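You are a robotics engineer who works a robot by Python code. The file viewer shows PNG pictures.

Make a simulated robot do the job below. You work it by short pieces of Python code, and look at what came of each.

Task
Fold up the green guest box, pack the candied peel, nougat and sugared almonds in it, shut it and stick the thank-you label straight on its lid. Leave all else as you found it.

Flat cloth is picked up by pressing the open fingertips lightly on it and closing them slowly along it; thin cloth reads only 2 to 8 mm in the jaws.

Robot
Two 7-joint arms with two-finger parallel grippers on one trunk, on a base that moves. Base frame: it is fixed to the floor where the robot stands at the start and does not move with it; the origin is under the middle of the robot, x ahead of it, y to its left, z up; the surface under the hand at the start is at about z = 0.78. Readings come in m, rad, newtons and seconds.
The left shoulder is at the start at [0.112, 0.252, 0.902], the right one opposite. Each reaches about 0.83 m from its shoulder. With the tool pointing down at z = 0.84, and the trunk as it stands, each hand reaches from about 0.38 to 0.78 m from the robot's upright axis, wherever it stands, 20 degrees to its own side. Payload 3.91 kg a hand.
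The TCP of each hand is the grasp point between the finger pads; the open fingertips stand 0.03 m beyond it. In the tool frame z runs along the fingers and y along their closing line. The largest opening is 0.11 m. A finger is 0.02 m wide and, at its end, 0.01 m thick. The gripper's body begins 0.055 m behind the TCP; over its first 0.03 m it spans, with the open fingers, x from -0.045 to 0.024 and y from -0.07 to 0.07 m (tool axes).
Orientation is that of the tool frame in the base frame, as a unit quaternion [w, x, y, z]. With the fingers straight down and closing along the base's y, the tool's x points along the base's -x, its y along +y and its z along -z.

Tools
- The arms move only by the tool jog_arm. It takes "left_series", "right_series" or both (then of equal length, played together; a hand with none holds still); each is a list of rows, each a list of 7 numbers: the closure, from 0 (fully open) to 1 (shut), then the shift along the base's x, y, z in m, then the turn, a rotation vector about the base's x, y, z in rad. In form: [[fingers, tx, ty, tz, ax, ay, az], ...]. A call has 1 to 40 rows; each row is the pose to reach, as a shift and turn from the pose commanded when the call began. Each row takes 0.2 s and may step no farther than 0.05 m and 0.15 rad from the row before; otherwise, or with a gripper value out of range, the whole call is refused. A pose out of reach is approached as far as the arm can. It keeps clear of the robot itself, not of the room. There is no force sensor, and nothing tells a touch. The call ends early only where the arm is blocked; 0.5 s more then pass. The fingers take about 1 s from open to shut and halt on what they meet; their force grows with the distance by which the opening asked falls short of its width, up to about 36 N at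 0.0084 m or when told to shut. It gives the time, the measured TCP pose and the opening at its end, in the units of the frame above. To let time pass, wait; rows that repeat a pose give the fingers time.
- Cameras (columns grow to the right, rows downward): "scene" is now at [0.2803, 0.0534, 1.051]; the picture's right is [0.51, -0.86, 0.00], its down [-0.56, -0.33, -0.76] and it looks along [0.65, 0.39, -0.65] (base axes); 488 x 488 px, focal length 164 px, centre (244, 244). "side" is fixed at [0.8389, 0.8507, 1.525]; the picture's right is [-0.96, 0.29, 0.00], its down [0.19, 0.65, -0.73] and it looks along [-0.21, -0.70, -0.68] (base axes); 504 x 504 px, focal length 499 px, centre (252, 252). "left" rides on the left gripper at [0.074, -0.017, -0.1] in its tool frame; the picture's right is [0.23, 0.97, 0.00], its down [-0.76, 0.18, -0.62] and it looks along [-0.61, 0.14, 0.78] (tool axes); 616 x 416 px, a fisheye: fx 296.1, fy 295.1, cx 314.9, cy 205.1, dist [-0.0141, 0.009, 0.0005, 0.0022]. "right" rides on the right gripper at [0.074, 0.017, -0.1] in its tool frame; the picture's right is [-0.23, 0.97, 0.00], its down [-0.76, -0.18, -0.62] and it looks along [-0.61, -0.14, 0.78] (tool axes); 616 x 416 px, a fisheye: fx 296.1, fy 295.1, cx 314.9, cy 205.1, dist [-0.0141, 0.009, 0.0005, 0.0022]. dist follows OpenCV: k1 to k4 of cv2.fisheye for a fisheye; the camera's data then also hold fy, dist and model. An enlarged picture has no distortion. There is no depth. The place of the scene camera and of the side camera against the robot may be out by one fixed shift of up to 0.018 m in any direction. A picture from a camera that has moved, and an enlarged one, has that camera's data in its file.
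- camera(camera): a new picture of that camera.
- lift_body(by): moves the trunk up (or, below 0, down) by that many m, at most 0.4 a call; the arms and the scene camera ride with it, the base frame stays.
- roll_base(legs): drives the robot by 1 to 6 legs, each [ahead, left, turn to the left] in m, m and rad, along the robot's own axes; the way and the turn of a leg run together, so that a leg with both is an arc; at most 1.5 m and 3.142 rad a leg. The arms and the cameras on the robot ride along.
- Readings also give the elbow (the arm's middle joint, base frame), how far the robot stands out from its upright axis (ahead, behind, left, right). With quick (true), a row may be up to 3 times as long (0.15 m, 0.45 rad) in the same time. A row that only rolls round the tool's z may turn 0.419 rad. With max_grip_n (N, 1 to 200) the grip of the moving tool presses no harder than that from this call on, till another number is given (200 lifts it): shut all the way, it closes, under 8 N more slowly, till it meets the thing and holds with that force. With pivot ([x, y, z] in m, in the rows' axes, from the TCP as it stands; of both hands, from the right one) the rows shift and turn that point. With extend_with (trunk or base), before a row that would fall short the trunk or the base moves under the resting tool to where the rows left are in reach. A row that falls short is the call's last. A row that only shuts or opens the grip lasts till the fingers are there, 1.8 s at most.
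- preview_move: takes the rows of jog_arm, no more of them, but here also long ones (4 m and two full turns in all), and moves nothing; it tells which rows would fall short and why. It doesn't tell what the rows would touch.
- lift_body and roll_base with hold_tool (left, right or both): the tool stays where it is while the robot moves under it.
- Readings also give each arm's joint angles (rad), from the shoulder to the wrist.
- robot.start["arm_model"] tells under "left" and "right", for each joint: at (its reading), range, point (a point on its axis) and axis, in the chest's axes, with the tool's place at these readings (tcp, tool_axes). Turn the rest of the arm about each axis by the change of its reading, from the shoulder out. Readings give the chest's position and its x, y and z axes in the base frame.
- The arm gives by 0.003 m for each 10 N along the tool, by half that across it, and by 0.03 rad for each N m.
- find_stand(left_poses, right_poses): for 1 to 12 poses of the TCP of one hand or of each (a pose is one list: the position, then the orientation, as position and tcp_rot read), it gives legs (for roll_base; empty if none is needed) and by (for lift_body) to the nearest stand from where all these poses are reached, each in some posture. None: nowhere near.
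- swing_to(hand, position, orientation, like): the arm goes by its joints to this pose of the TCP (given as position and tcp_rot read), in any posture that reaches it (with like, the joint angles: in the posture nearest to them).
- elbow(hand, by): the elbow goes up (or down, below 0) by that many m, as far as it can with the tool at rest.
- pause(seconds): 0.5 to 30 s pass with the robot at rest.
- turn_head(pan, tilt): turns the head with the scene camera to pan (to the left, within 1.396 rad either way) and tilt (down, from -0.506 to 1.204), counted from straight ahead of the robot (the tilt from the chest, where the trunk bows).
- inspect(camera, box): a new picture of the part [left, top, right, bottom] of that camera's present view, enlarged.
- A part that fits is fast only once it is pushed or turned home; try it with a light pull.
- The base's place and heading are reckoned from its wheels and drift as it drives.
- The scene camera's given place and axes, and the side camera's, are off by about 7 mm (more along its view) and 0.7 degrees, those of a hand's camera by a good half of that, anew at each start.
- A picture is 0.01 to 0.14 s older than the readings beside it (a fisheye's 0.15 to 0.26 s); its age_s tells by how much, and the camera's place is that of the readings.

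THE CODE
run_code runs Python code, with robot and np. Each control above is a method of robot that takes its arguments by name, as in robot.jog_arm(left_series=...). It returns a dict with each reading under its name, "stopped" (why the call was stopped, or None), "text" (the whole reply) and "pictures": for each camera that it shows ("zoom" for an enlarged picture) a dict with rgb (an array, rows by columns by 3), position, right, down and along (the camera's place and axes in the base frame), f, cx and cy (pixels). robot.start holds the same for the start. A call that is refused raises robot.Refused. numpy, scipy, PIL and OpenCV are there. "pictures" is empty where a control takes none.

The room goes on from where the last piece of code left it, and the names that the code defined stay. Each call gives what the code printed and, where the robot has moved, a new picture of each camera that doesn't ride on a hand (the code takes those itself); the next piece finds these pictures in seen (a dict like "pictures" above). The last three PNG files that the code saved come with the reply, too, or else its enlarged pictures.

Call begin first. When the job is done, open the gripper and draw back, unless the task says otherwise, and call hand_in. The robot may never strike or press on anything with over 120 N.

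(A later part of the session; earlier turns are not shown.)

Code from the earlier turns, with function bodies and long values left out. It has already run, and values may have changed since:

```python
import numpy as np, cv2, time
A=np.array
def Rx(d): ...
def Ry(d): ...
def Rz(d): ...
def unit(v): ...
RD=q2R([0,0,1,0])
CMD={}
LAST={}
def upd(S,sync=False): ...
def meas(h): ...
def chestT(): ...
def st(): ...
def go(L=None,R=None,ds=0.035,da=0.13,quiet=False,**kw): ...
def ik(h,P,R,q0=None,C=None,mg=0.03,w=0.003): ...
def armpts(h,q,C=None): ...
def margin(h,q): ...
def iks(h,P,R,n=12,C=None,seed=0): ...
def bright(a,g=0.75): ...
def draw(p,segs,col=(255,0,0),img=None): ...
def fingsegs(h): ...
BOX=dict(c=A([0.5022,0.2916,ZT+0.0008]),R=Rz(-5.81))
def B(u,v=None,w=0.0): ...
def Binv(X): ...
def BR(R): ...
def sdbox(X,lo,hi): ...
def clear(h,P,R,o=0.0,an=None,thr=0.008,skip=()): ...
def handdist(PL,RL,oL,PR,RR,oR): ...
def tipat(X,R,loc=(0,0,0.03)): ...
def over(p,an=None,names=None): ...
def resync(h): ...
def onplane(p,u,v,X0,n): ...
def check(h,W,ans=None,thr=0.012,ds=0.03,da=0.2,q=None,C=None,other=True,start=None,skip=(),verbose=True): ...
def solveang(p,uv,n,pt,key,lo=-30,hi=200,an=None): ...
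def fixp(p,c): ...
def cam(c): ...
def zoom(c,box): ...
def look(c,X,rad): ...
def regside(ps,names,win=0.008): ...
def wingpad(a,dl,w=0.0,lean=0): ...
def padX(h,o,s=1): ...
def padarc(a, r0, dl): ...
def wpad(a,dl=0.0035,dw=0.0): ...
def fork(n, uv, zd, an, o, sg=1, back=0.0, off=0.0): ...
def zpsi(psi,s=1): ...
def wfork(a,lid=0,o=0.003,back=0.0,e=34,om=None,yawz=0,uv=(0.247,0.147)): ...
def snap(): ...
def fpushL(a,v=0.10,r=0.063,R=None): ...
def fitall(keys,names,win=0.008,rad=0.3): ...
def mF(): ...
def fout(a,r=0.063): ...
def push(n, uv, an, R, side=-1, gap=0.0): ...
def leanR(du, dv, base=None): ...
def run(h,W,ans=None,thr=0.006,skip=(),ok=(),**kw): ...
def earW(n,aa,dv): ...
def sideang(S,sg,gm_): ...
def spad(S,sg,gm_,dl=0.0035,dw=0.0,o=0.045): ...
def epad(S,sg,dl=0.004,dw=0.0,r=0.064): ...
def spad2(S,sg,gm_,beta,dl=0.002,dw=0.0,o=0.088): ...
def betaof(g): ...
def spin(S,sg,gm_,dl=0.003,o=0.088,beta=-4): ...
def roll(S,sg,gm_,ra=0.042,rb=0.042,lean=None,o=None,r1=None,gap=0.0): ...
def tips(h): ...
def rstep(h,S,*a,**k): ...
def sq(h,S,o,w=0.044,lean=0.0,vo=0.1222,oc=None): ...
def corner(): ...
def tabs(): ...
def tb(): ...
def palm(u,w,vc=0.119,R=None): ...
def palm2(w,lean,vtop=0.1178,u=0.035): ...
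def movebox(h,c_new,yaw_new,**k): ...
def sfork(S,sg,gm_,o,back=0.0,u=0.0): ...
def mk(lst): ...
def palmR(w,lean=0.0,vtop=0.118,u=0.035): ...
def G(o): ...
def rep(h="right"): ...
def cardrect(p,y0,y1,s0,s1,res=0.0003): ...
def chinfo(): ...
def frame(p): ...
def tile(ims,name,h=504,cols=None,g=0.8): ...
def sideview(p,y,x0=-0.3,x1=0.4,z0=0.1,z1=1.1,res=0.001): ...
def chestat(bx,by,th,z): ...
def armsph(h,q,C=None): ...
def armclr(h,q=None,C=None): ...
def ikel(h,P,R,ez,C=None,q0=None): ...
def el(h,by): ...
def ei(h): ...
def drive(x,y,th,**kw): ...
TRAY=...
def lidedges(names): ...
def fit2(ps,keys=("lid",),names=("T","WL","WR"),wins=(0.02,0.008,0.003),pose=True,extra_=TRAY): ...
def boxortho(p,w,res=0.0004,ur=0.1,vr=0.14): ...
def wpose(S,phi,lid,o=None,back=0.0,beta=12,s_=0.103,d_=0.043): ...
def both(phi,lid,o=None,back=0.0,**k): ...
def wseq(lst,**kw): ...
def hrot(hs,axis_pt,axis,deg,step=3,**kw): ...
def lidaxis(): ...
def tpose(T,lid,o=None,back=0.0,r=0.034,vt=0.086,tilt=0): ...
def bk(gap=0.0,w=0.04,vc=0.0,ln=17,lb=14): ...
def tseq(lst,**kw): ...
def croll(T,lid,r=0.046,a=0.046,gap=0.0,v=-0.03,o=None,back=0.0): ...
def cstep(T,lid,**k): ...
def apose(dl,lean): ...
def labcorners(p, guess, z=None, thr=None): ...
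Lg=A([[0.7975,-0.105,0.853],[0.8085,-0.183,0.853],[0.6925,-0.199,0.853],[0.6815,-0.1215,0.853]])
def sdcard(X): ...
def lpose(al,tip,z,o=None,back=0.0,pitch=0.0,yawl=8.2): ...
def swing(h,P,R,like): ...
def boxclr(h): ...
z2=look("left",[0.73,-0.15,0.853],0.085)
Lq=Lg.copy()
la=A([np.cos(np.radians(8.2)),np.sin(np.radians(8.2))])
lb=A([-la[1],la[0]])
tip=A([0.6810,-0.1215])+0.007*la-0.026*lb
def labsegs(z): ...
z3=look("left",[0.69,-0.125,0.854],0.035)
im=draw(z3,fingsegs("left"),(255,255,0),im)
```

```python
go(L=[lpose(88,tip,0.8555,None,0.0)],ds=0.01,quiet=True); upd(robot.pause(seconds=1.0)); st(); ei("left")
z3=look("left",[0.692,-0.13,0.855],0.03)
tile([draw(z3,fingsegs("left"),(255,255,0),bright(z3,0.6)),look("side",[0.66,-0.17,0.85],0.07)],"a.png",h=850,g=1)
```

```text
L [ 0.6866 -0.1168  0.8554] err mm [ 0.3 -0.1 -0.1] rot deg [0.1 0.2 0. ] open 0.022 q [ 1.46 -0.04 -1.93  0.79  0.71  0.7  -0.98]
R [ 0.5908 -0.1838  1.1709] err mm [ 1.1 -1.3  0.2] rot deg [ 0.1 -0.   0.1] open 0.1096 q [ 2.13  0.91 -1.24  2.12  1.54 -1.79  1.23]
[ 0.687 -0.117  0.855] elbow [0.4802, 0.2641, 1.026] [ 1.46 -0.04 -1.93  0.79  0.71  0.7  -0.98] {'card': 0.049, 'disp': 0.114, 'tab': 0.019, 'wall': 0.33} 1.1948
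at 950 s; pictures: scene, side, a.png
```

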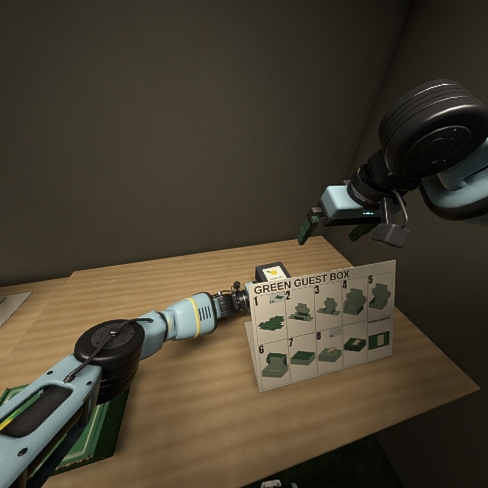

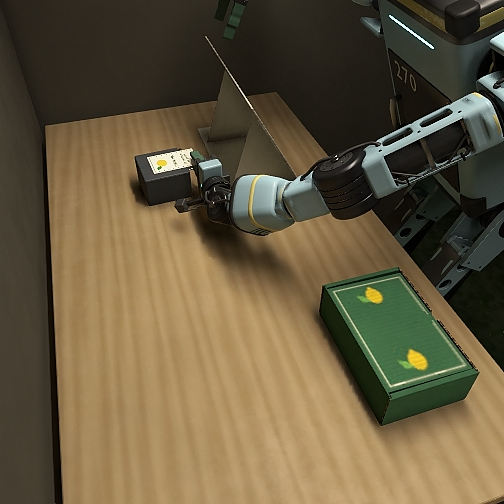

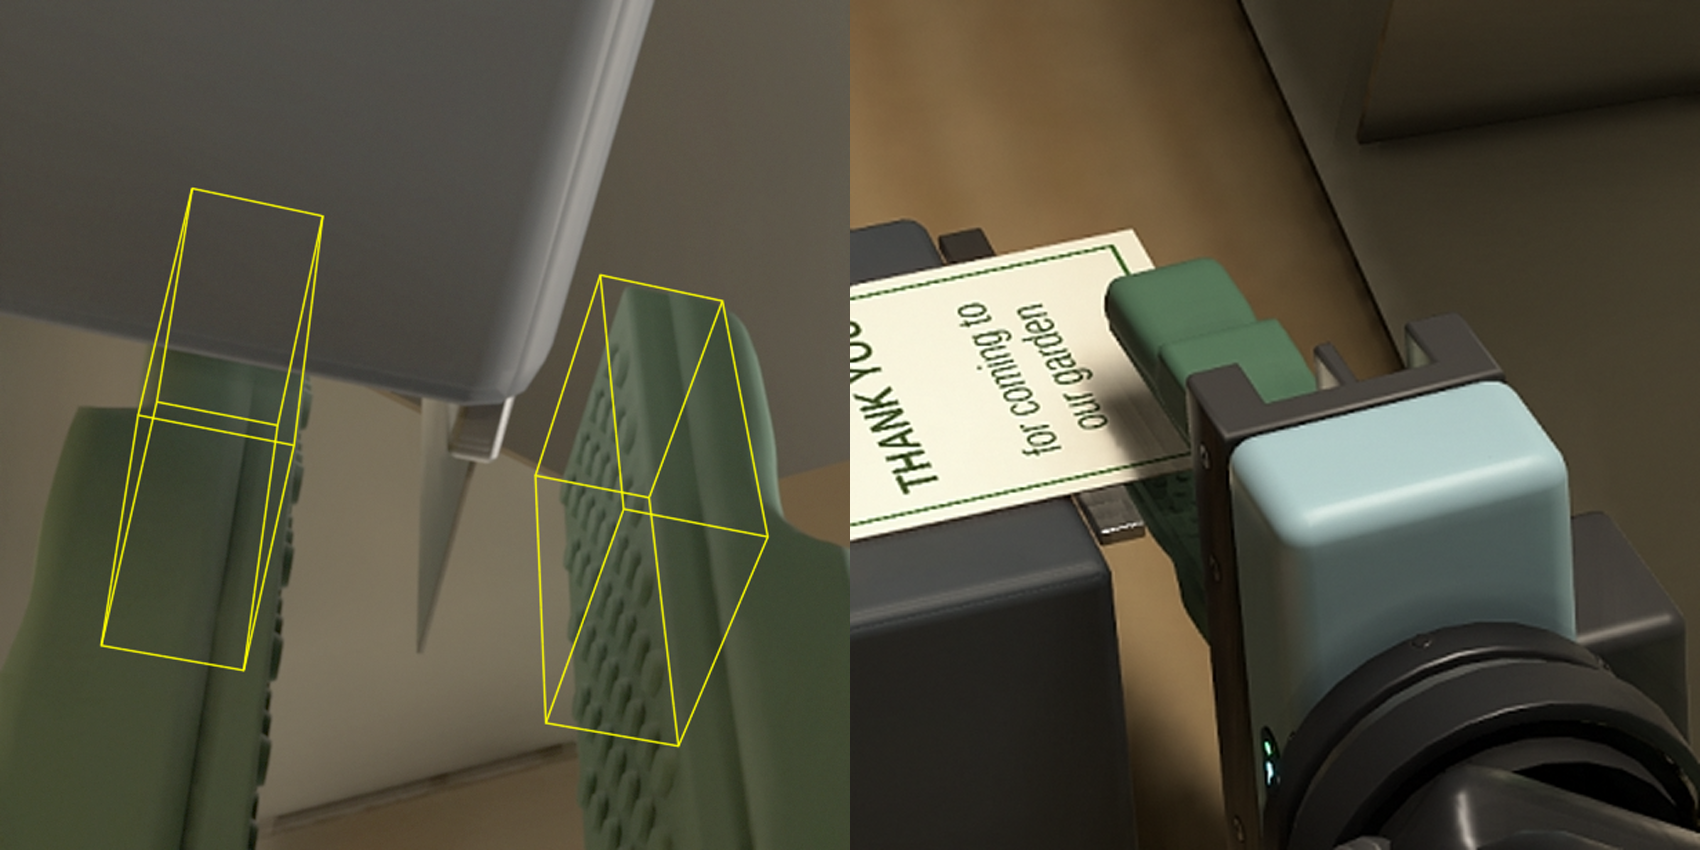

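```python
go(L=[(None,None,G(0.006))],quiet=True); go(L=[(None,None,1.0)],max_grip_n=25,quiet=True); upd(robot.pause(seconds=0.6)); st()
pa=look("side",[0.71,-0.19,0.85],0.1)
P,R=CMD["left"]; PL0,RL0=meas("left")
go(L=[(P+[0,0,0.004],)],ds=0.001,quiet=True); upd(robot.pause(seconds=0.6)); st()
tile([pa,look("side",[0.71,-0.19,0.85],0.1),cam("left")],"a.png",h=540)
```

```text
L [ 0.6867 -0.1167  0.8555] err mm [0.4 0.  0. ] rot deg [ 0.  -0.2 -0.1] open 0.0 q [ 1.46 -0.04 -1.93  0.79  0.71  0.7  -0.98]
R [ 0.5908 -0.1838  1.171 ] err mm [ 1.1 -1.3  0.3] rot deg [ 0.1 -0.   0.1] open 0.1096 q [ 2.13  0.91 -1.24  2.12  1.54 -1.79  1.23]
L [ 0.6871 -0.1172  0.8593] err mm [ 0.8 -0.5 -0.2] rot deg [ 0.  -0.2 -0.1] open 0.0 q [ 1.48 -0.03 -1.96  0.81  0.76  0.7  -1.  ]
R [ 0.5908 -0.1838  1.1709] err mm [ 1.1 -1.3  0.2] rot deg [ 0.1 -0.   0.1] open 0.1096 q [ 2.13  0.91 -1.24  2.12  1.54 -1.79  1.23]
at 958 s; pictures: scene, side, a.png
```

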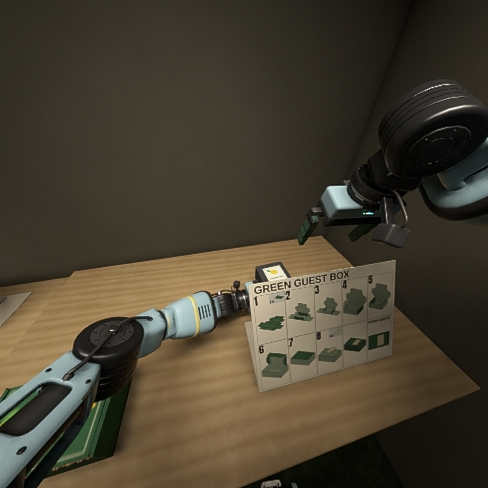

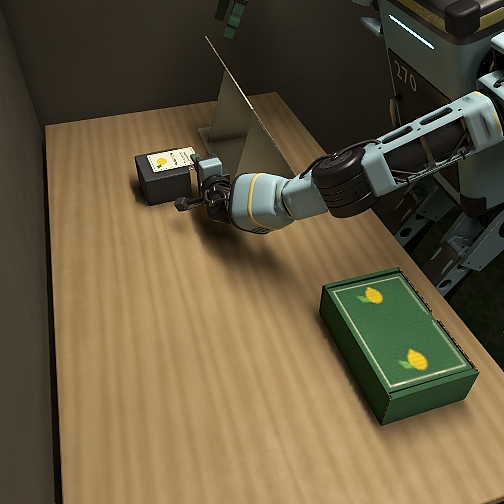

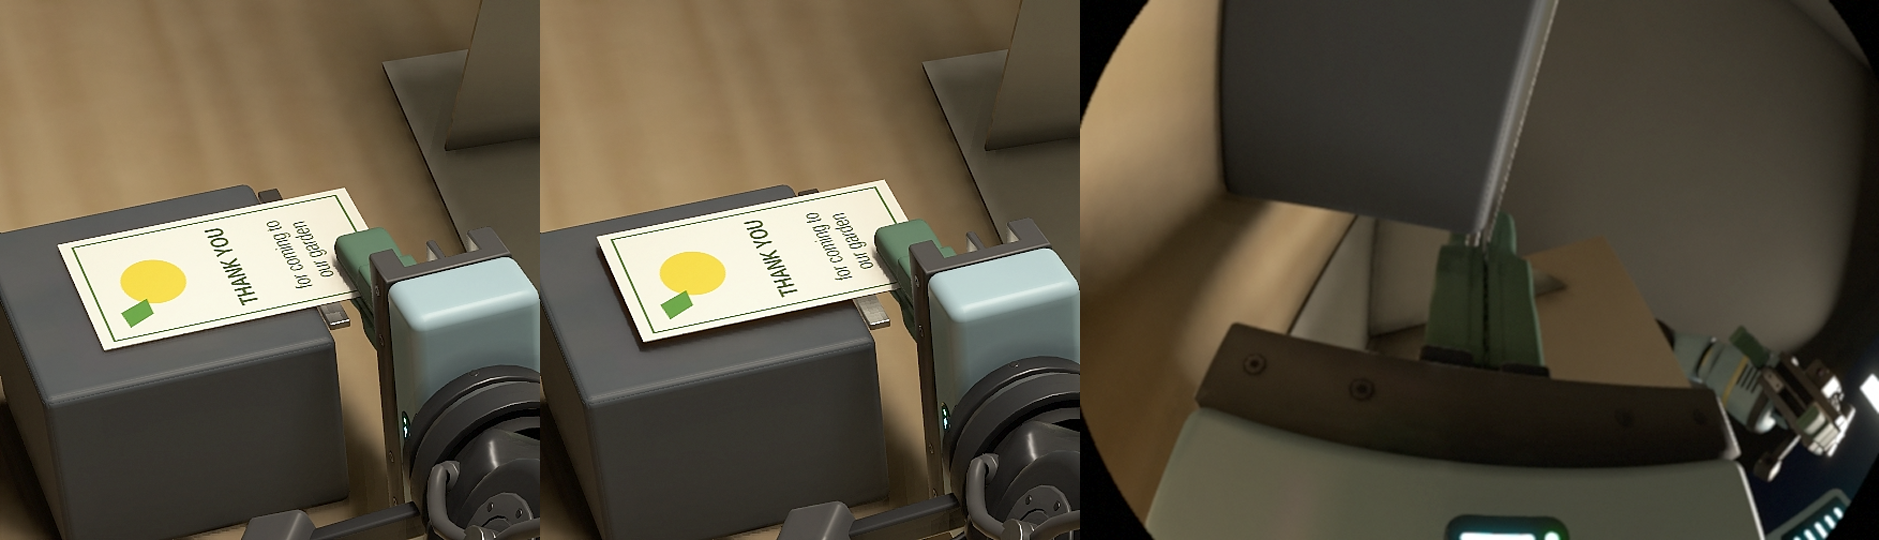

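```python
Lc=A([[0.7970,-0.1048,0.855],[0.8083,-0.1816,0.855],[0.6925,-0.1980,0.855],[0.6812,-0.1212,0.855]])  # far-left, far-right, near-right, near-left
LL=(Lc-PL0)@RL0; print(LL)
P,R=CMD["left"]
go(L=[(P+[0,0,0.03],)],ds=0.01,quiet=True); ei("left")
for w in [lpose(88,tip+[0.0,0.0],0.93,None,0.08),lpose(88,(0.69,0.10),1.0)]:
    run("left",[w],thr=0.03,quiet=True,ds=0.025); ei("left"); print("box",boxclr("left"))
def labL(): P,R=meas("left"); return LL@R.T+P
pz=look("scene",labL().mean(0),0.1)
tile([draw(pz,[list(labL())+[labL()[0]]],img=bright(pz)),cam("left")],"a.png",h=650,g=1)
```

```text
[[ 0.1107 -0.001   0.0077]
 [ 0.1083 -0.001   0.0853]
 [-0.0086 -0.0005  0.0811]
 [-0.0062 -0.0005  0.0035]]
[ 0.689 -0.117  0.891] elbow [0.4962, 0.2836, 1.0442] [ 1.54  0.03 -1.92  0.95  0.77  0.61 -1.02] {'card': 0.077, 'disp': 0.118, 'tab': 0.054, 'wall': 0.328} 1.1949
check left {'ik': (0.0198, 0)} q [ 1.62  0.32 -1.88  1.34  0.78  0.53 -1.08]
[ 0.671 -0.038  0.93 ] elbow [0.4933, 0.3792, 1.0743] [ 1.62  0.32 -1.88  1.35  0.79  0.53 -1.09] {'card': 0.127, 'disp': 0.205, 'tab': 0.094, 'wall': 0.344} 1.1946
box 0.091
check left {'ik': (0.0199, 0)} q [ 1.88  0.71 -2.05  1.56  0.67  0.72 -0.86]
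[0.685 0.128 1.001] elbow [0.4574, 0.5002, 1.1532] [ 1.87  0.71 -2.04  1.56  0.66  0.72 -0.86] {'card': 0.272, 'disp': 0.379, 'tab': 0.163, 'wall': 0.331} 1.1947
box 0.12
at 962 s; pictures: scene, side, a.png
```

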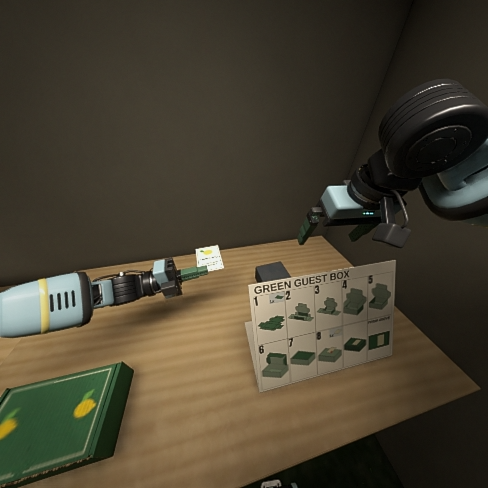

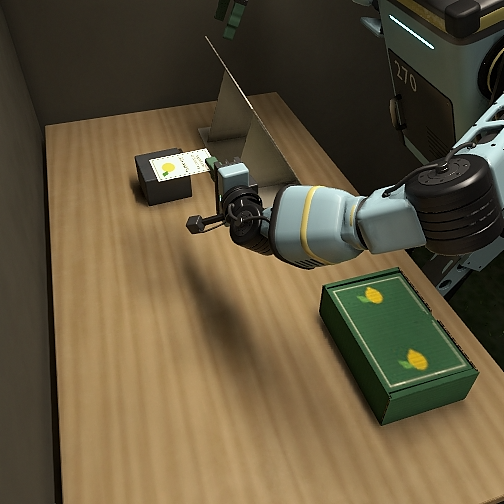

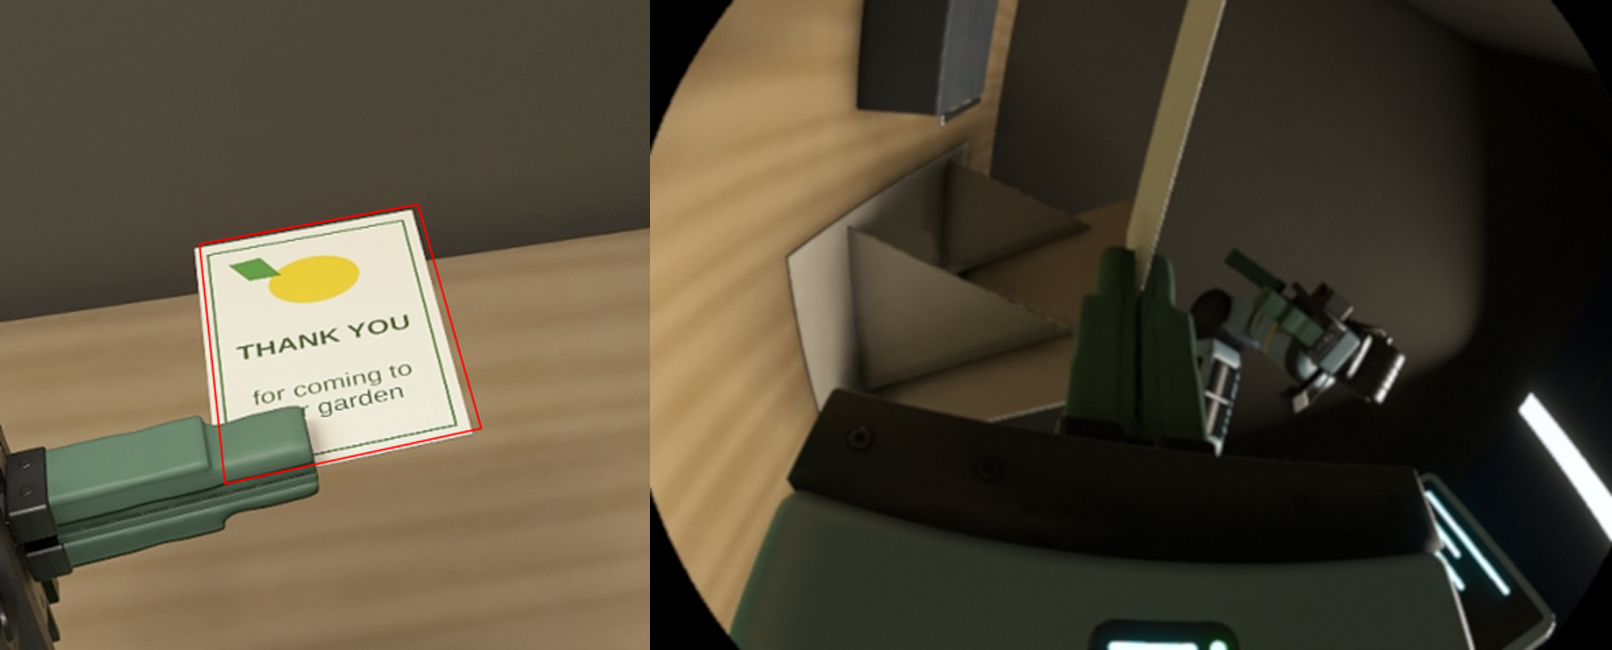

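```python
def rpose(tipX,pitch,al=0.0,side=1,o=None,back=0.0,Rf=None):
    Rf=BOX["R"] if Rf is None else Rf; Q=Rf@Ry(pitch)@Rz(al); z=Q[:,0]; x=side*Q[:,1]; R=np.c_[x,np.cross(z,x),z]
    return (tipat(tipX,R,(0,0,0.03+back)),R,None if o is None else G(o))
def torso(h,q,C):
    S_,r_=armsph(h,q,C); X=(S_[6:]-C[0])@C[1]; return round(float((sdbox(X,(-.12,-.16,-.4),(.13,.16,.1))-r_[6:]).min()),3)
for bx,by in [(-0.10,0.50),(-0.14,0.55)]:
  C=chestat(bx,by,4,1.16)
  for al in (0,20):
    for side in (1,-1):
        w=rpose(B(-0.046,-0.025,0.092),8,al,side); out=[]
        for q in iks("right",w[0],w[1],n=10,C=C)[:3]:
            out.append((np.round(q,2).tolist(),np.round(armpts("right",q,C)[3],2).tolist(),round(margin("right",q),2),torso("right",q,C),armclr("right",q,C)["tab"]))
        print(bx,by,al,side); [print("    ",o_) for o_ in out]
```

```text
-0.1 0.5 0 1
     ([1.06, 0.61, -1.46, 2.14, 2.4, 1.48, -0.04], [0.16, 0.1, 0.92], 0.37, 0.13, 0.08)
     ([0.11, -0.25, -0.32, 2.14, -0.63, -0.46, 1.85], [-0.1, 0.34, 0.84], 0.15, -0.06, 0.089)
     ([0.87, 0.57, -1.25, 2.14, -0.8, -1.36, 2.97], [0.12, 0.11, 0.89], 0.03, 0.121, 0.081)
-0.1 0.5 0 -1
     ([0.36, 0.23, -0.67, 2.14, -0.9, -0.89, -0.62], [-0.02, 0.19, 0.82], 0.37, 0.07, 0.089)
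     ([0.58, 0.43, -0.92, 2.14, -0.88, -1.12, -0.39], [0.05, 0.14, 0.84], 0.37, 0.1, 0.089)
     ([0.18, -0.06, -0.43, 2.14, -0.81, -0.6, -0.97], [-0.08, 0.28, 0.82], 0.34, -0.012, 0.089)
-0.1 0.5 20 1
     ([0.28, 0.31, -0.43, 2.18, -0.22, -0.5, 2.04], [-0.04, 0.16, 0.83], 0.33, 0.095, 0.079)
     ([0.36, 0.45, -0.56, 2.18, -0.42, -0.56, 2.35], [-0.01, 0.12, 0.84], 0.33, 0.112, 0.079)
     ([1.19, 0.84, -1.57, 2.19, 2.4, 1.05, 0.16], [0.16, 0.04, 0.97], 0.33, 0.152, 0.079)
-0.1 0.5 20 -1
     ([0.56, 0.66, -0.83, 2.18, -0.64, -0.7, -0.36], [0.05, 0.07, 0.88], 0.33, 0.134, 0.078)
     ([0.3, 0.35, -0.47, 2.18, -0.28, -0.52, -1.01], [-0.03, 0.15, 0.83], 0.33, 0.101, 0.079)
     ([0.3, 0.35, -0.46, 2.18, -0.27, -0.51, -1.02], [-0.03, 0.15, 0.83], 0.33, 0.1, 0.079)
-0.14 0.55 0 1
     ([1.16, 0.75, -1.47, 2.11, 2.48, 1.36, 0.07], [0.13, 0.11, 0.96], 0.38, 0.165, 0.089)
     ([0.25, -0.05, -0.25, 2.11, -0.49, -0.55, 1.93], [-0.1, 0.33, 0.82], 0.35, 0.007, 0.089)
     ([0.8, 0.67, -1.05, 2.11, -0.73, -1.16, 2.97], [0.06, 0.13, 0.9], 0.03, 0.152, 0.089)
-0.14 0.55 0 -1
     ([0.49, 0.44, -0.66, 2.11, -0.75, -0.91, -0.49], [-0.01, 0.18, 0.84], 0.4, 0.126, 0.089)
     ([0.54, 0.48, -0.72, 2.11, -0.76, -0.95, -0.43], [0.0, 0.17, 0.85], 0.4, 0.132, 0.089)
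     ([0.28, 0.03, -0.3, 2.11, -0.57, -0.59, -1.07], [-0.09, 0.3, 0.82], 0.4, 0.032, 0.089)
-0.14 0.55 20 1
     ([0.38, 0.48, -0.39, 2.11, -0.1, -0.45, 2.14], [-0.04, 0.16, 0.85], 0.4, 0.153, 0.079)
     ([0.29, 0.18, -0.16, 2.11, 0.39, -0.5, 1.41], [-0.08, 0.25, 0.82], 0.4, 0.082, 0.079)
     ([1.23, 0.96, -1.53, 2.11, 2.39, 0.88, 0.29], [0.11, 0.06, 1.0], 0.4, 0.196, 0.079)
-0.14 0.55 20 -1
     ([0.64, 0.8, -0.8, 2.11, -0.59, -0.6, -0.22], [0.02, 0.09, 0.91], 0.4, 0.182, 0.078)
     ([0.39, 0.51, -0.42, 2.11, -0.15, -0.45, -0.93], [-0.04, 0.15, 0.85], 0.4, 0.156, 0.079)
     ([0.31, 0.27, -0.22, 2.11, 0.26, -0.47, -1.54], [-0.07, 0.22, 0.83], 0.4, 0.107, 0.079)
at 962 s; pictures: none, as the robot has not moved
```

```python
run("left",[lpose(88,(0.67,0.17),1.02,yawl=3)],thr=0.03,quiet=True,ds=0.025)
drive(-0.12,0.09,0); drive(-0.12,0.51,4); upd(robot.turn_head(pan=0,tilt=0.75)); ei("left"); ei("right")
ps=[look("scene",B(0,0,0.06),0.2)]; fit2(ps,keys=(),names=(),extra_=TRAY)
pz=look("scene",labL().mean(0),0.1)
tile([over(ps[0],names=["lid","F","SL","SR"]),draw(pz,[list(labL())+[labL()[0]]],img=bright(pz))],"a.png",h=700,g=1)
```

```text
check left {'ik': (0.0199, 0)} q [ 1.98  0.84 -2.15  1.56  0.52  0.93 -0.72]
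base [-0.1196, 0.0886, 0.001] None [] [0.616, 0.28, 0.562, 0.568]
base [-0.1174, 0.5161, 0.075] None [] [0.616, 0.28, 0.562, 0.569]
[0.395 0.703 1.02 ] elbow [0.1366, 1.0191, 1.1798] [ 2.    0.84 -2.18  1.57  0.55  0.92 -0.74] {'card': 0.858, 'disp': 0.997, 'tab': 0.182, 'wall': 0.617} 1.1929
[0.347 0.317 1.17 ] elbow [0.1895, 0.0377, 1.2358] [ 2.13  0.91 -1.24  2.12  1.54 -1.79  1.24] {'card': 0.365, 'disp': 0.598, 'tab': 0.403, 'wall': 0.626} 1.1929
fit n 70 / 77 med mm 0.39 c [0.4521 0.458  0.781 ] yaw 4.55 {}
at 972 s; pictures: scene, side, a.png
```

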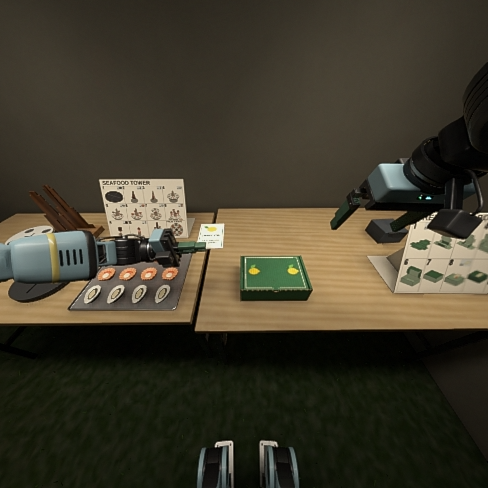

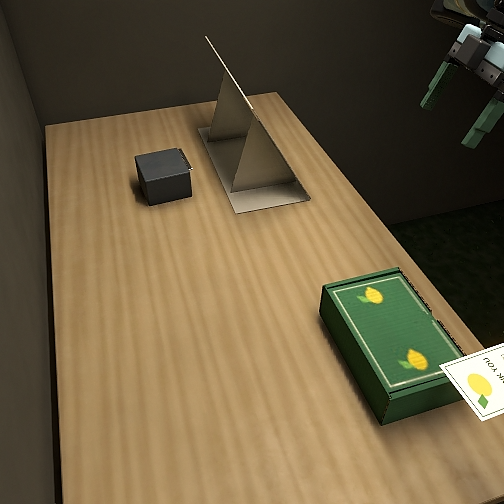

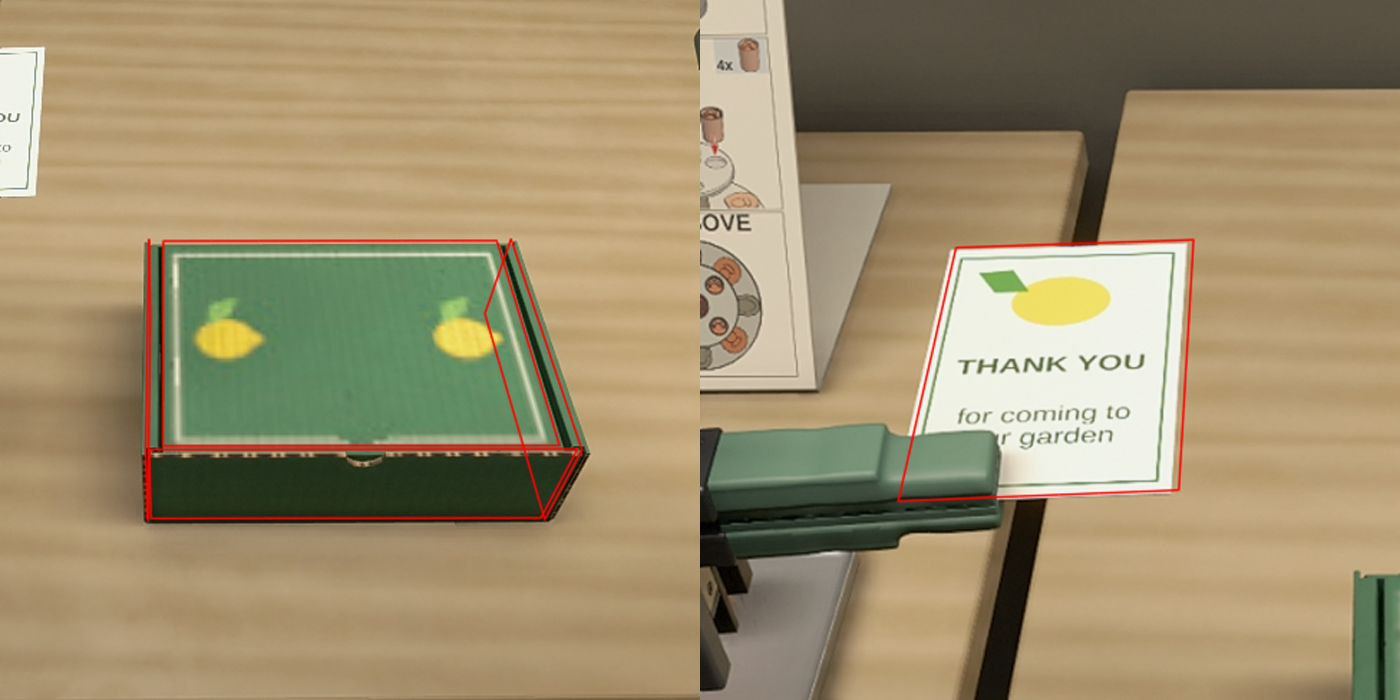

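```python
go(R=[(None,None,G(0.024))],max_grip_n=200,quiet=True)
w=rpose(B(-0.03,-0.14,0.27),0,12,-1)
q,e=ikel("right",w[0],w[1],0.95,None,[0.7,0.7,-0.8,2.1,-0.6,-0.7,-0.3]); print(np.round(q,2),e,np.round(armpts("right",q),2),torso("right",q,chestT()))
swing("right",w[0],w[1],q)
tile([cam("scene"),cam("right")],"a.png",h=600)
```

```text
[ 0.48  0.8  -0.34  2.35 -0.18 -0.7  -0.64] 5.279026773163162e-07 [[-0.05  0.34  1.19]
 [-0.05  0.27  1.19]
 [-0.04  0.2   1.12]
 [ 0.02  0.04  0.95]
 [ 0.1   0.1   0.97]
 [ 0.22  0.25  1.05]
 [ 0.28  0.27  1.05]] 0.171
None []
[0.404 0.308 1.051] elbow [0.0651, -0.0106, 1.0487] [ 0.86  1.12 -0.86  2.35 -0.45 -0.83 -0.08] {'card': 0.322, 'disp': 0.555, 'tab': 0.214, 'wall': 0.573} 1.193
at 977 s; pictures: scene, side, a.png
```

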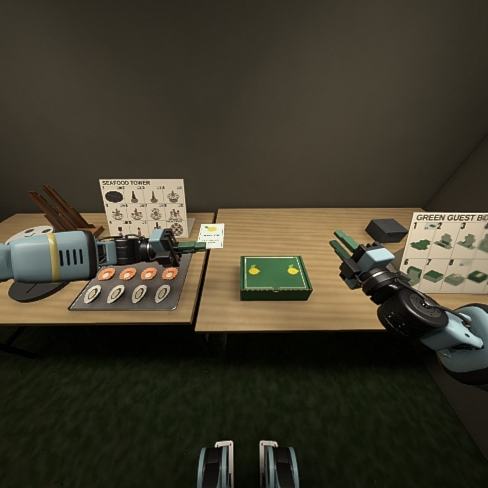

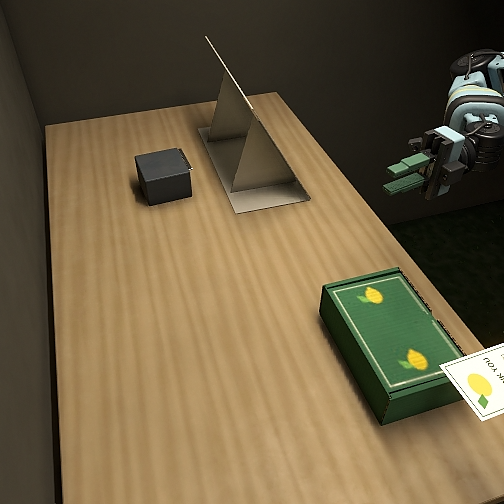

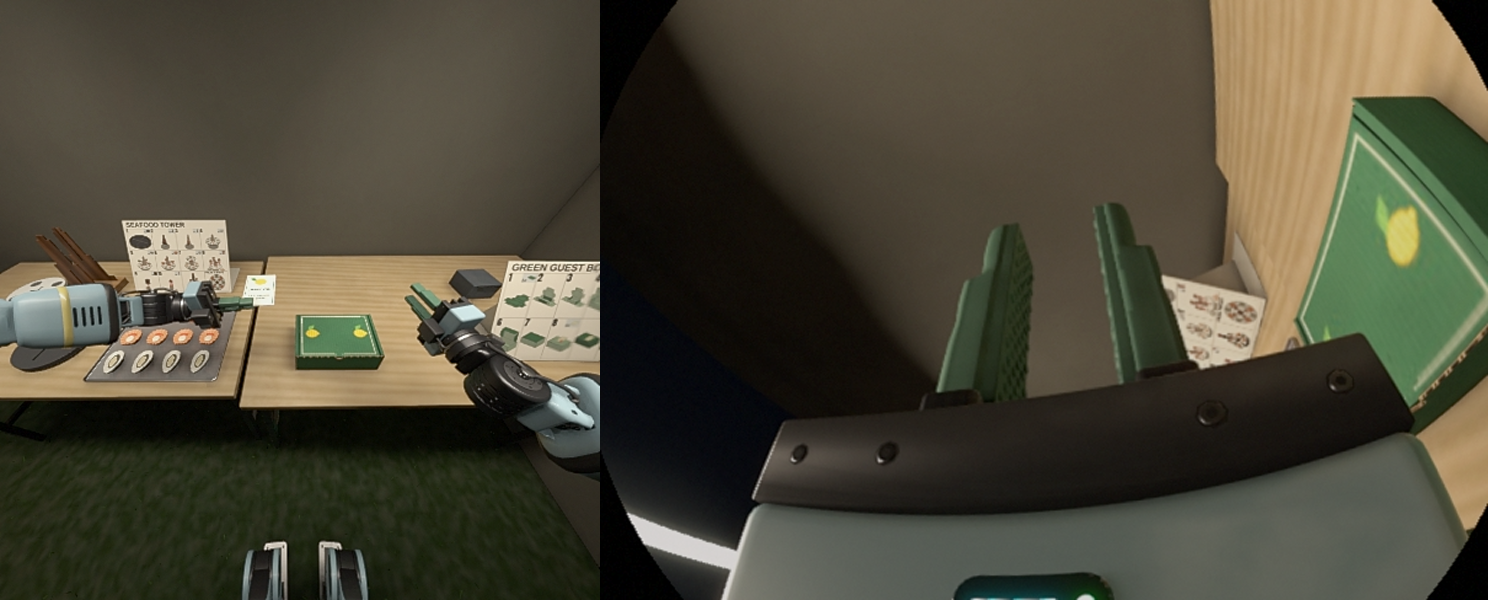

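```python
def labframe(Lp):
    o=(Lp[2]+Lp[3])/2; a=unit((Lp[0]+Lp[1])/2-o); b=(Lp[0]+Lp[3]-Lp[1]-Lp[2]); b=unit(b-a*(a@b)); return o,np.c_[a,b,np.cross(a,b)]
oL,RLl=labframe(LL)
def left_for(o,Rw): R=Rw@RLl.T; return (o-R@oL,R)
Ho=B(0.0,0.0,0.19); HR=BOX["R"].copy()
run("left",[left_for(Ho,HR)],thr=0.02,quiet=True,ds=0.025); ei("left")
tipR=Ho+HR@A([0.016,-0.008,0])
W=[rpose(B(-0.05,-0.10,0.21),0,5,-1),rpose(tipR,0,0,-1,None,0.04)]
run("right",W,thr=0.02); upd(robot.pause(seconds=1)); st(); ei("right")
pz=look("scene",labL().mean(0)-[0.03,0,0],0.11); zr=look("right",Ho,0.045)
tile([draw(pz,[list(labL())+[labL()[0]]]+fingsegs("right"),img=bright(pz)),draw(zr,[list(labL())+[labL()[0]]]+fingsegs("right"),img=bright(zr))],"a.png",h=800,g=1)
```

```text
check left {'ik': (0.0199, 0)} q [ 1.8   0.29 -2.04  1.16  0.67  0.8  -0.78]
[0.454 0.503 0.97 ] elbow [0.2246, 0.8647, 1.1235] [ 1.78  0.29 -2.03  1.16  0.65  0.8  -0.77] {'card': 0.647, 'disp': 0.781, 'tab': 0.132, 'wall': 0.55} 1.1931
check right {'ik': (0.0199, 0)} q [ 0.82  0.5  -1.06  2.09 -0.82 -1.21 -0.27]
L [0.4545 0.5022 0.9701] err mm [-0.1  1.4 -1.4] rot deg [-0.2  0.2  0.2] open 0.0 q [ 1.78  0.29 -2.03  1.16  0.65  0.8  -0.77]
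R [0.3995 0.4446 0.9699] err mm [ 0.6 -1.1 -1.1] rot deg [-0.1 -0.3 -0.1] open 0.0242 q [ 0.82  0.49 -1.06  2.08 -0.83 -1.21 -0.27]
L [0.4545 0.5023 0.9702] err mm [-0.1  1.5 -1.3] rot deg [-0.2  0.1  0.2] open 0.0 q [ 1.78  0.29 -2.03  1.16  0.65  0.8  -0.77]
R [0.3996 0.4446 0.97  ] err mm [ 0.7 -1.1 -1. ] rot deg [-0.1 -0.3 -0.1] open 0.0242 q [ 0.82  0.49 -1.06  2.08 -0.83 -1.21 -0.27]
[0.4   0.445 0.97 ] elbow [0.1021, 0.1448, 0.9151] [ 0.82  0.49 -1.06  2.08 -0.83 -1.21 -0.27] {'card': 0.318, 'disp': 0.585, 'tab': 0.118, 'wall': 0.732} 1.1928
at 982 s; pictures: scene, side, a.png
```

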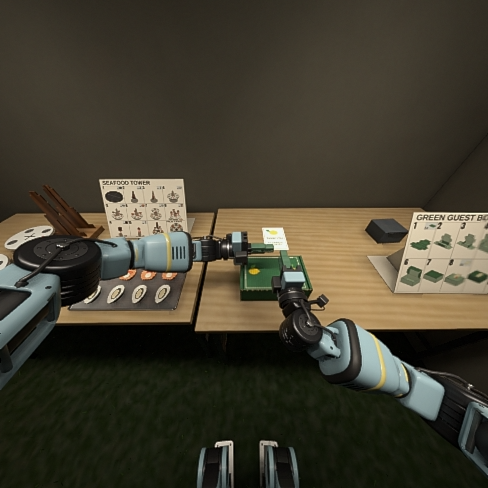

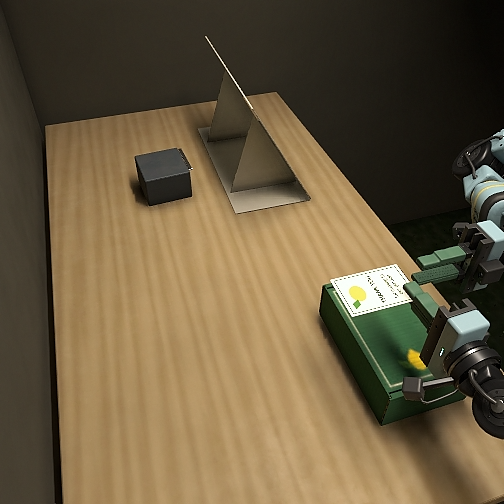

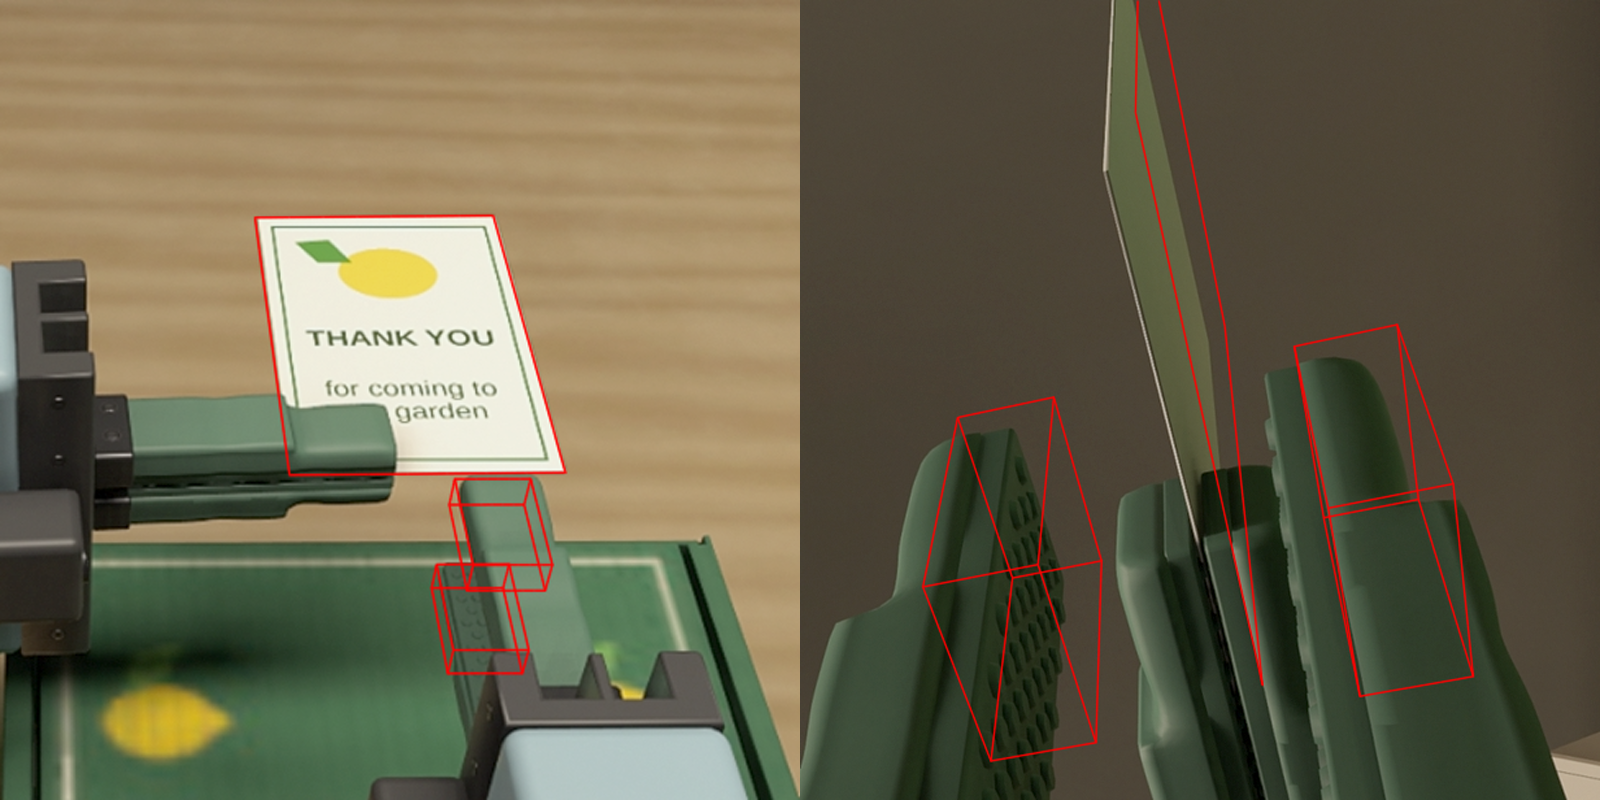

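```python
go(R=[rpose(tipR+HR@A([0,0.001,0]),0,0,-1,0.012,0.0)],ds=0.008,quiet=True); upd(robot.pause(seconds=1)); st()
pz=look("scene",labL().mean(0)-[0.03,0,0],0.08); zr=look("right",Ho,0.035)
tile([pz,zr],"a.png",h=800,g=0.7)
```

```text
L [0.4545 0.5023 0.9702] err mm [-0.1  1.5 -1.3] rot deg [-0.2  0.2  0.2] open 0.0 q [ 1.78  0.29 -2.03  1.16  0.65  0.8  -0.77]
R [0.4391 0.4493 0.971 ] err mm [ 0.4 -0.6  0. ] rot deg [-0.  -0.4 -0.2] open 0.0121 q [ 0.88  0.45 -1.03  1.96 -0.79 -1.14 -0.25]
at 985 s; pictures: scene, side, a.png
```

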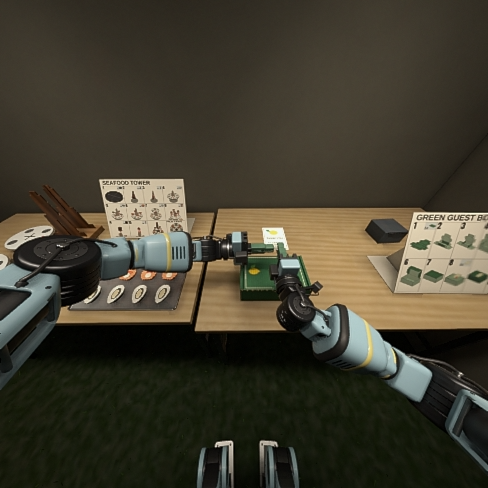

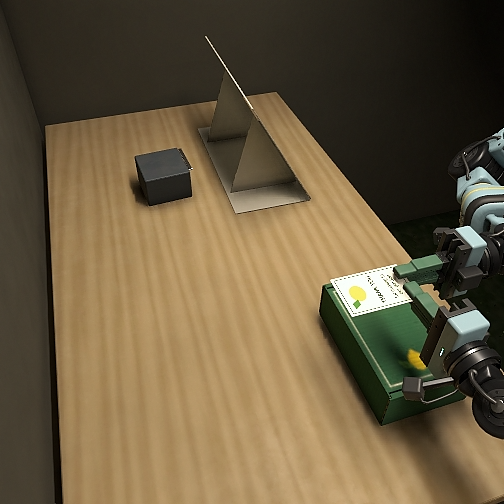

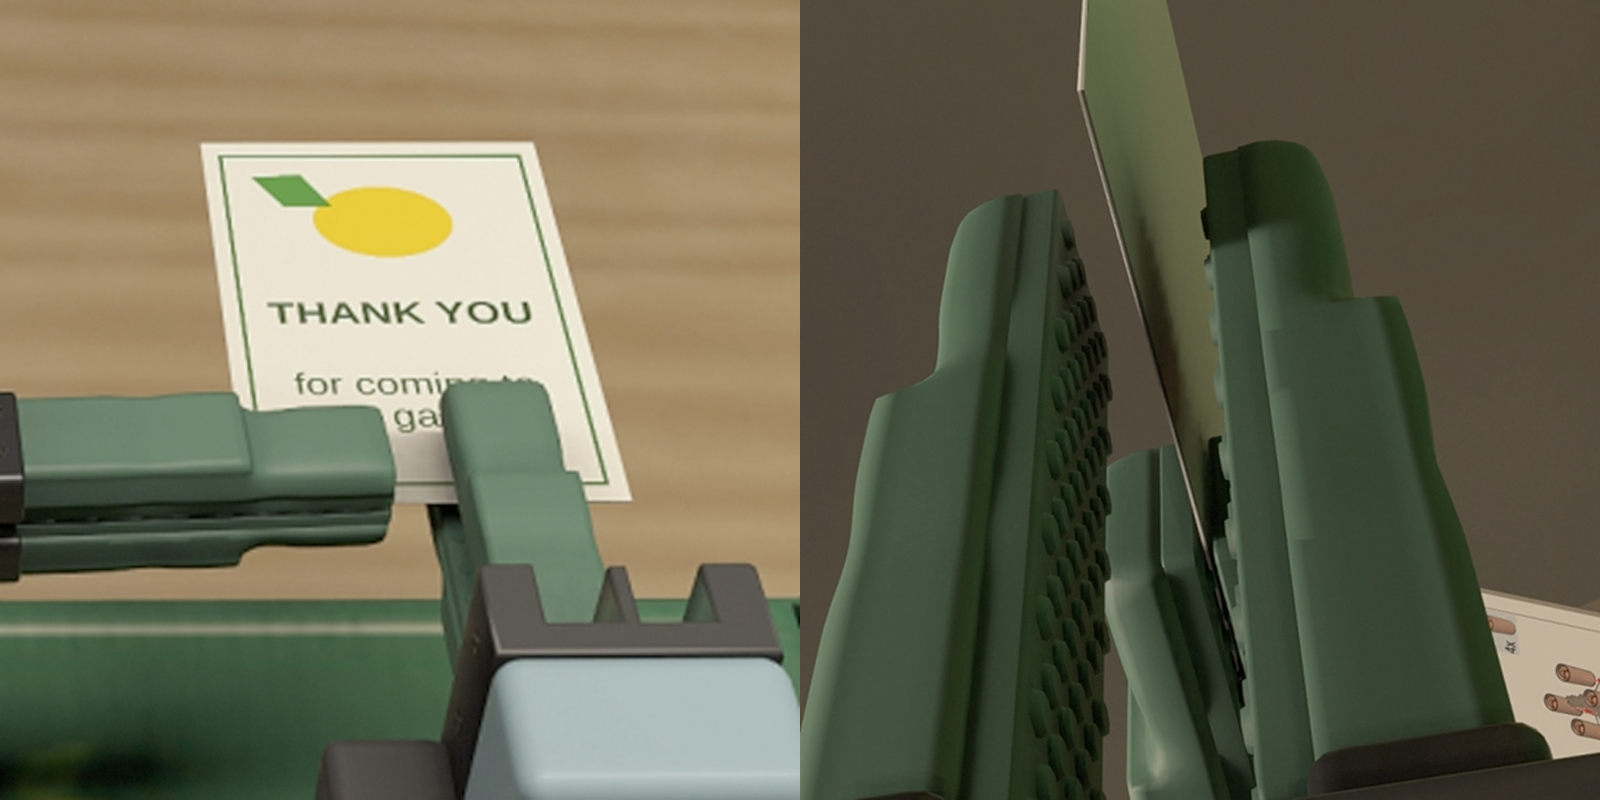

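```python
P,R=CMD["right"]; go(R=[(P-[0,0,0.0007],)],quiet=True)
go(R=[(None,None,G(0.005))],quiet=True); go(R=[(None,None,1.0)],max_grip_n=25,quiet=True); upd(robot.pause(seconds=0.6)); st()
Pr,Rr=meas("right"); LR=(labL()-Pr)@Rr; print(LR)
go(L=[(None,None,G(0.014))],max_grip_n=200,quiet=True); upd(robot.pause(seconds=0.6))
def labR(): P,R=meas("right"); return LR@R.T+P
pa=look("scene",labR().mean(0)-[0.03,0,0],0.08)
P,R=CMD["left"]; go(L=[(P-0.06*R[:,2],)],ds=0.01,quiet=True); upd(robot.pause(seconds=0.6))
pb=look("scene",labR().mean(0)-[0.03,0,0],0.08)
tile([pa,draw(pb,[list(labR())+[labR()[0]]],img=bright(pb)),cam("right")],"a.png",h=540,g=0.9)
```

```text
L [0.4545 0.5023 0.97  ] err mm [-0.1  1.5 -1.5] rot deg [-0.2  0.1  0.2] open 0.0 q [ 1.78  0.29 -2.03  1.16  0.65  0.8  -0.77]
R [0.4397 0.4494 0.9708] err mm [ 1.  -0.5  0.5] rot deg [ 0.  -0.3 -0.2] open 0.0007 q [ 0.88  0.45 -1.03  1.96 -0.79 -1.13 -0.25]
[[-0.0486  0.0022  0.1297]
 [ 0.029   0.002   0.1306]
 [ 0.0297  0.0012  0.0136]
 [-0.0479  0.0013  0.0127]]
at 991 s; pictures: scene, side, a.png
```

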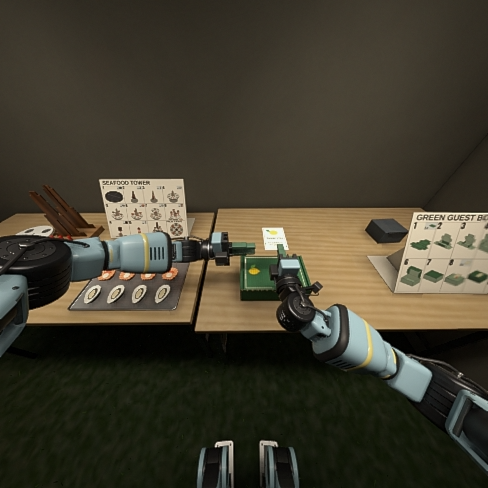

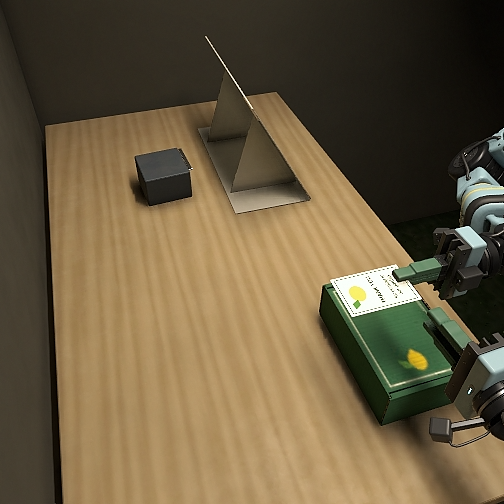

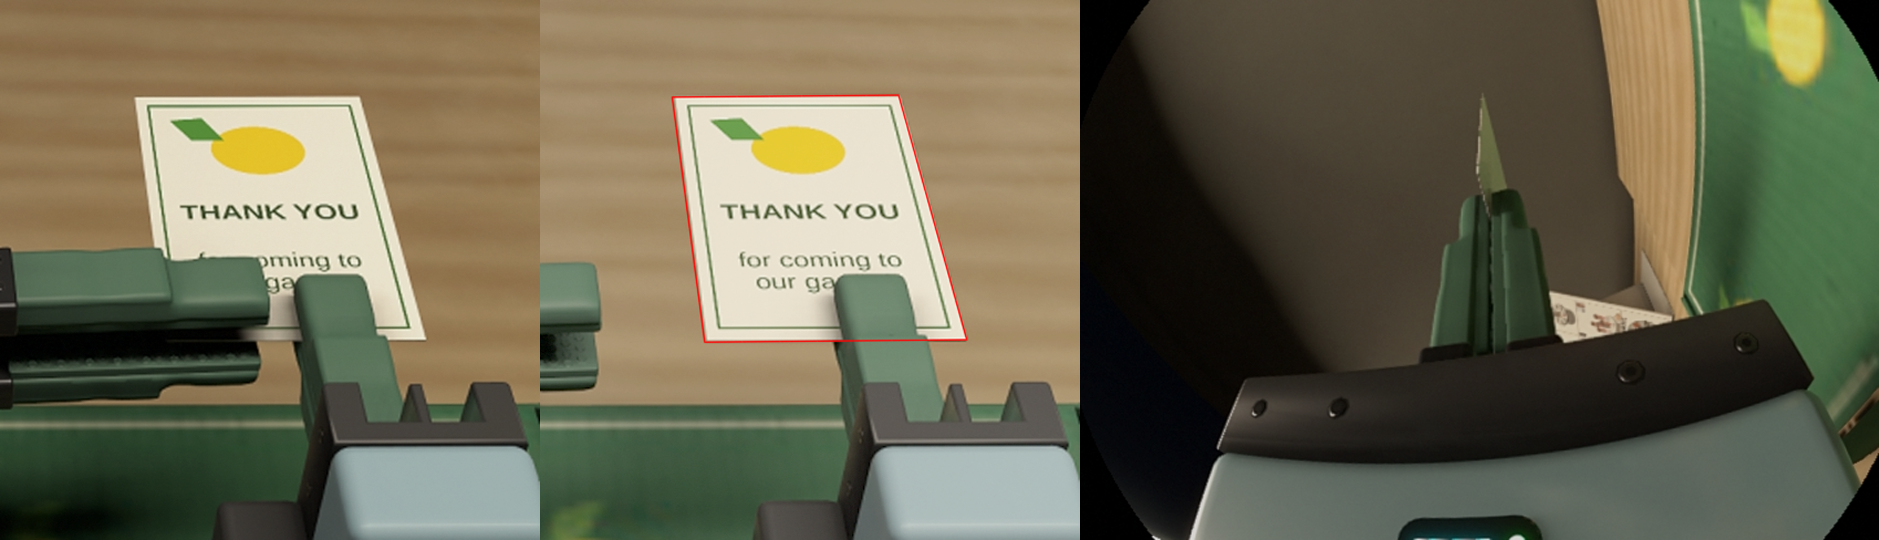

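```python
LR[:,1]=0.0; LR[:,0]+=0.0003
def press(u,v,w,o=0.04,lean=10):
    # near lower edge of the two fingertips at (u,v,w)
    R=BR(Ry(-lean)@Rz(180)@RD); return (tipat(B(u,v,w),R,(-0.01,0,0.03)),R,G(o))
def right_for(far,pitch,dyaw=0.0,roll_=0.0):
    o,Rl=labframe(LR); Ln=np.linalg.norm((LR[0]+LR[1])/2-o); Rw=BR(Rz(dyaw)@Ry(pitch)@Rx(roll_)); R=Rw@Rl.T
    return (far-R@((LR[0]+LR[1])/2),R)
for bx,by,th in [(-0.11,0.47,-8),(-0.09,0.45,-4)]:
    C=chestat(bx,by,th,1.19); w=press(0.05,-0.02,0.08); q,e=ikel("left",w[0],w[1],1.17,C,[1.8,0.2,-1.7,0.9,-1.2,1.2,0.7]); print(np.round(q,2),e)
    w=right_for(B(0.0585,-0.02,0.079),9); q,e=ik("right",w[0],w[1],None,C); print(np.round(q,2),e,np.round(armpts("right",q,C)[3],2),torso("right",q,C),armclr("right",q,C))
    print(clear("right",w[0],w[1],0.004,None,0.012),handdist(*press(0.05,-0.02,0.08)[:2],0.04,w[0],w[1],0.004))
```

```text
[ 1.94  0.13 -1.93  1.07 -1.57  1.19  1.19] 3.168757425444272e-07
[ 0.82  0.24 -1.2   1.79 -0.8  -1.07 -0.26] 1.4443748723414431e-05 [0.05 0.14 0.89] 0.119 {'card': 0.353, 'disp': 0.626, 'tab': 0.091, 'wall': 0.727}
[('F', 'tip+', 10.6), ('F', 'sh+', 2.8), ('lid', 'tip+', 6.5), ('lid', 'sh+', 5.9), ('T', 'tip+', 12.0), ('T', 'sh+', 5.9)] (0.065, 'tip-')
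[ 1.94  0.11 -1.91  1.14 -1.6   1.19  1.21] 3.393321760563001e-07
[ 0.77  0.25 -1.21  1.86 -0.86 -1.16 -0.27] 1.5773311936478258e-05 [0.07 0.13 0.88] 0.116 {'card': 0.328, 'disp': 0.608, 'tab': 0.091, 'wall': 0.714}
[('F', 'tip+', 10.6), ('F', 'sh+', 2.8), ('lid', 'tip+', 6.5), ('lid', 'sh+', 5.9), ('T', 'tip+', 12.0), ('T', 'sh+', 5.9)] (0.065, 'tip-')
at 991 s; pictures: none, as the robot has not moved
```

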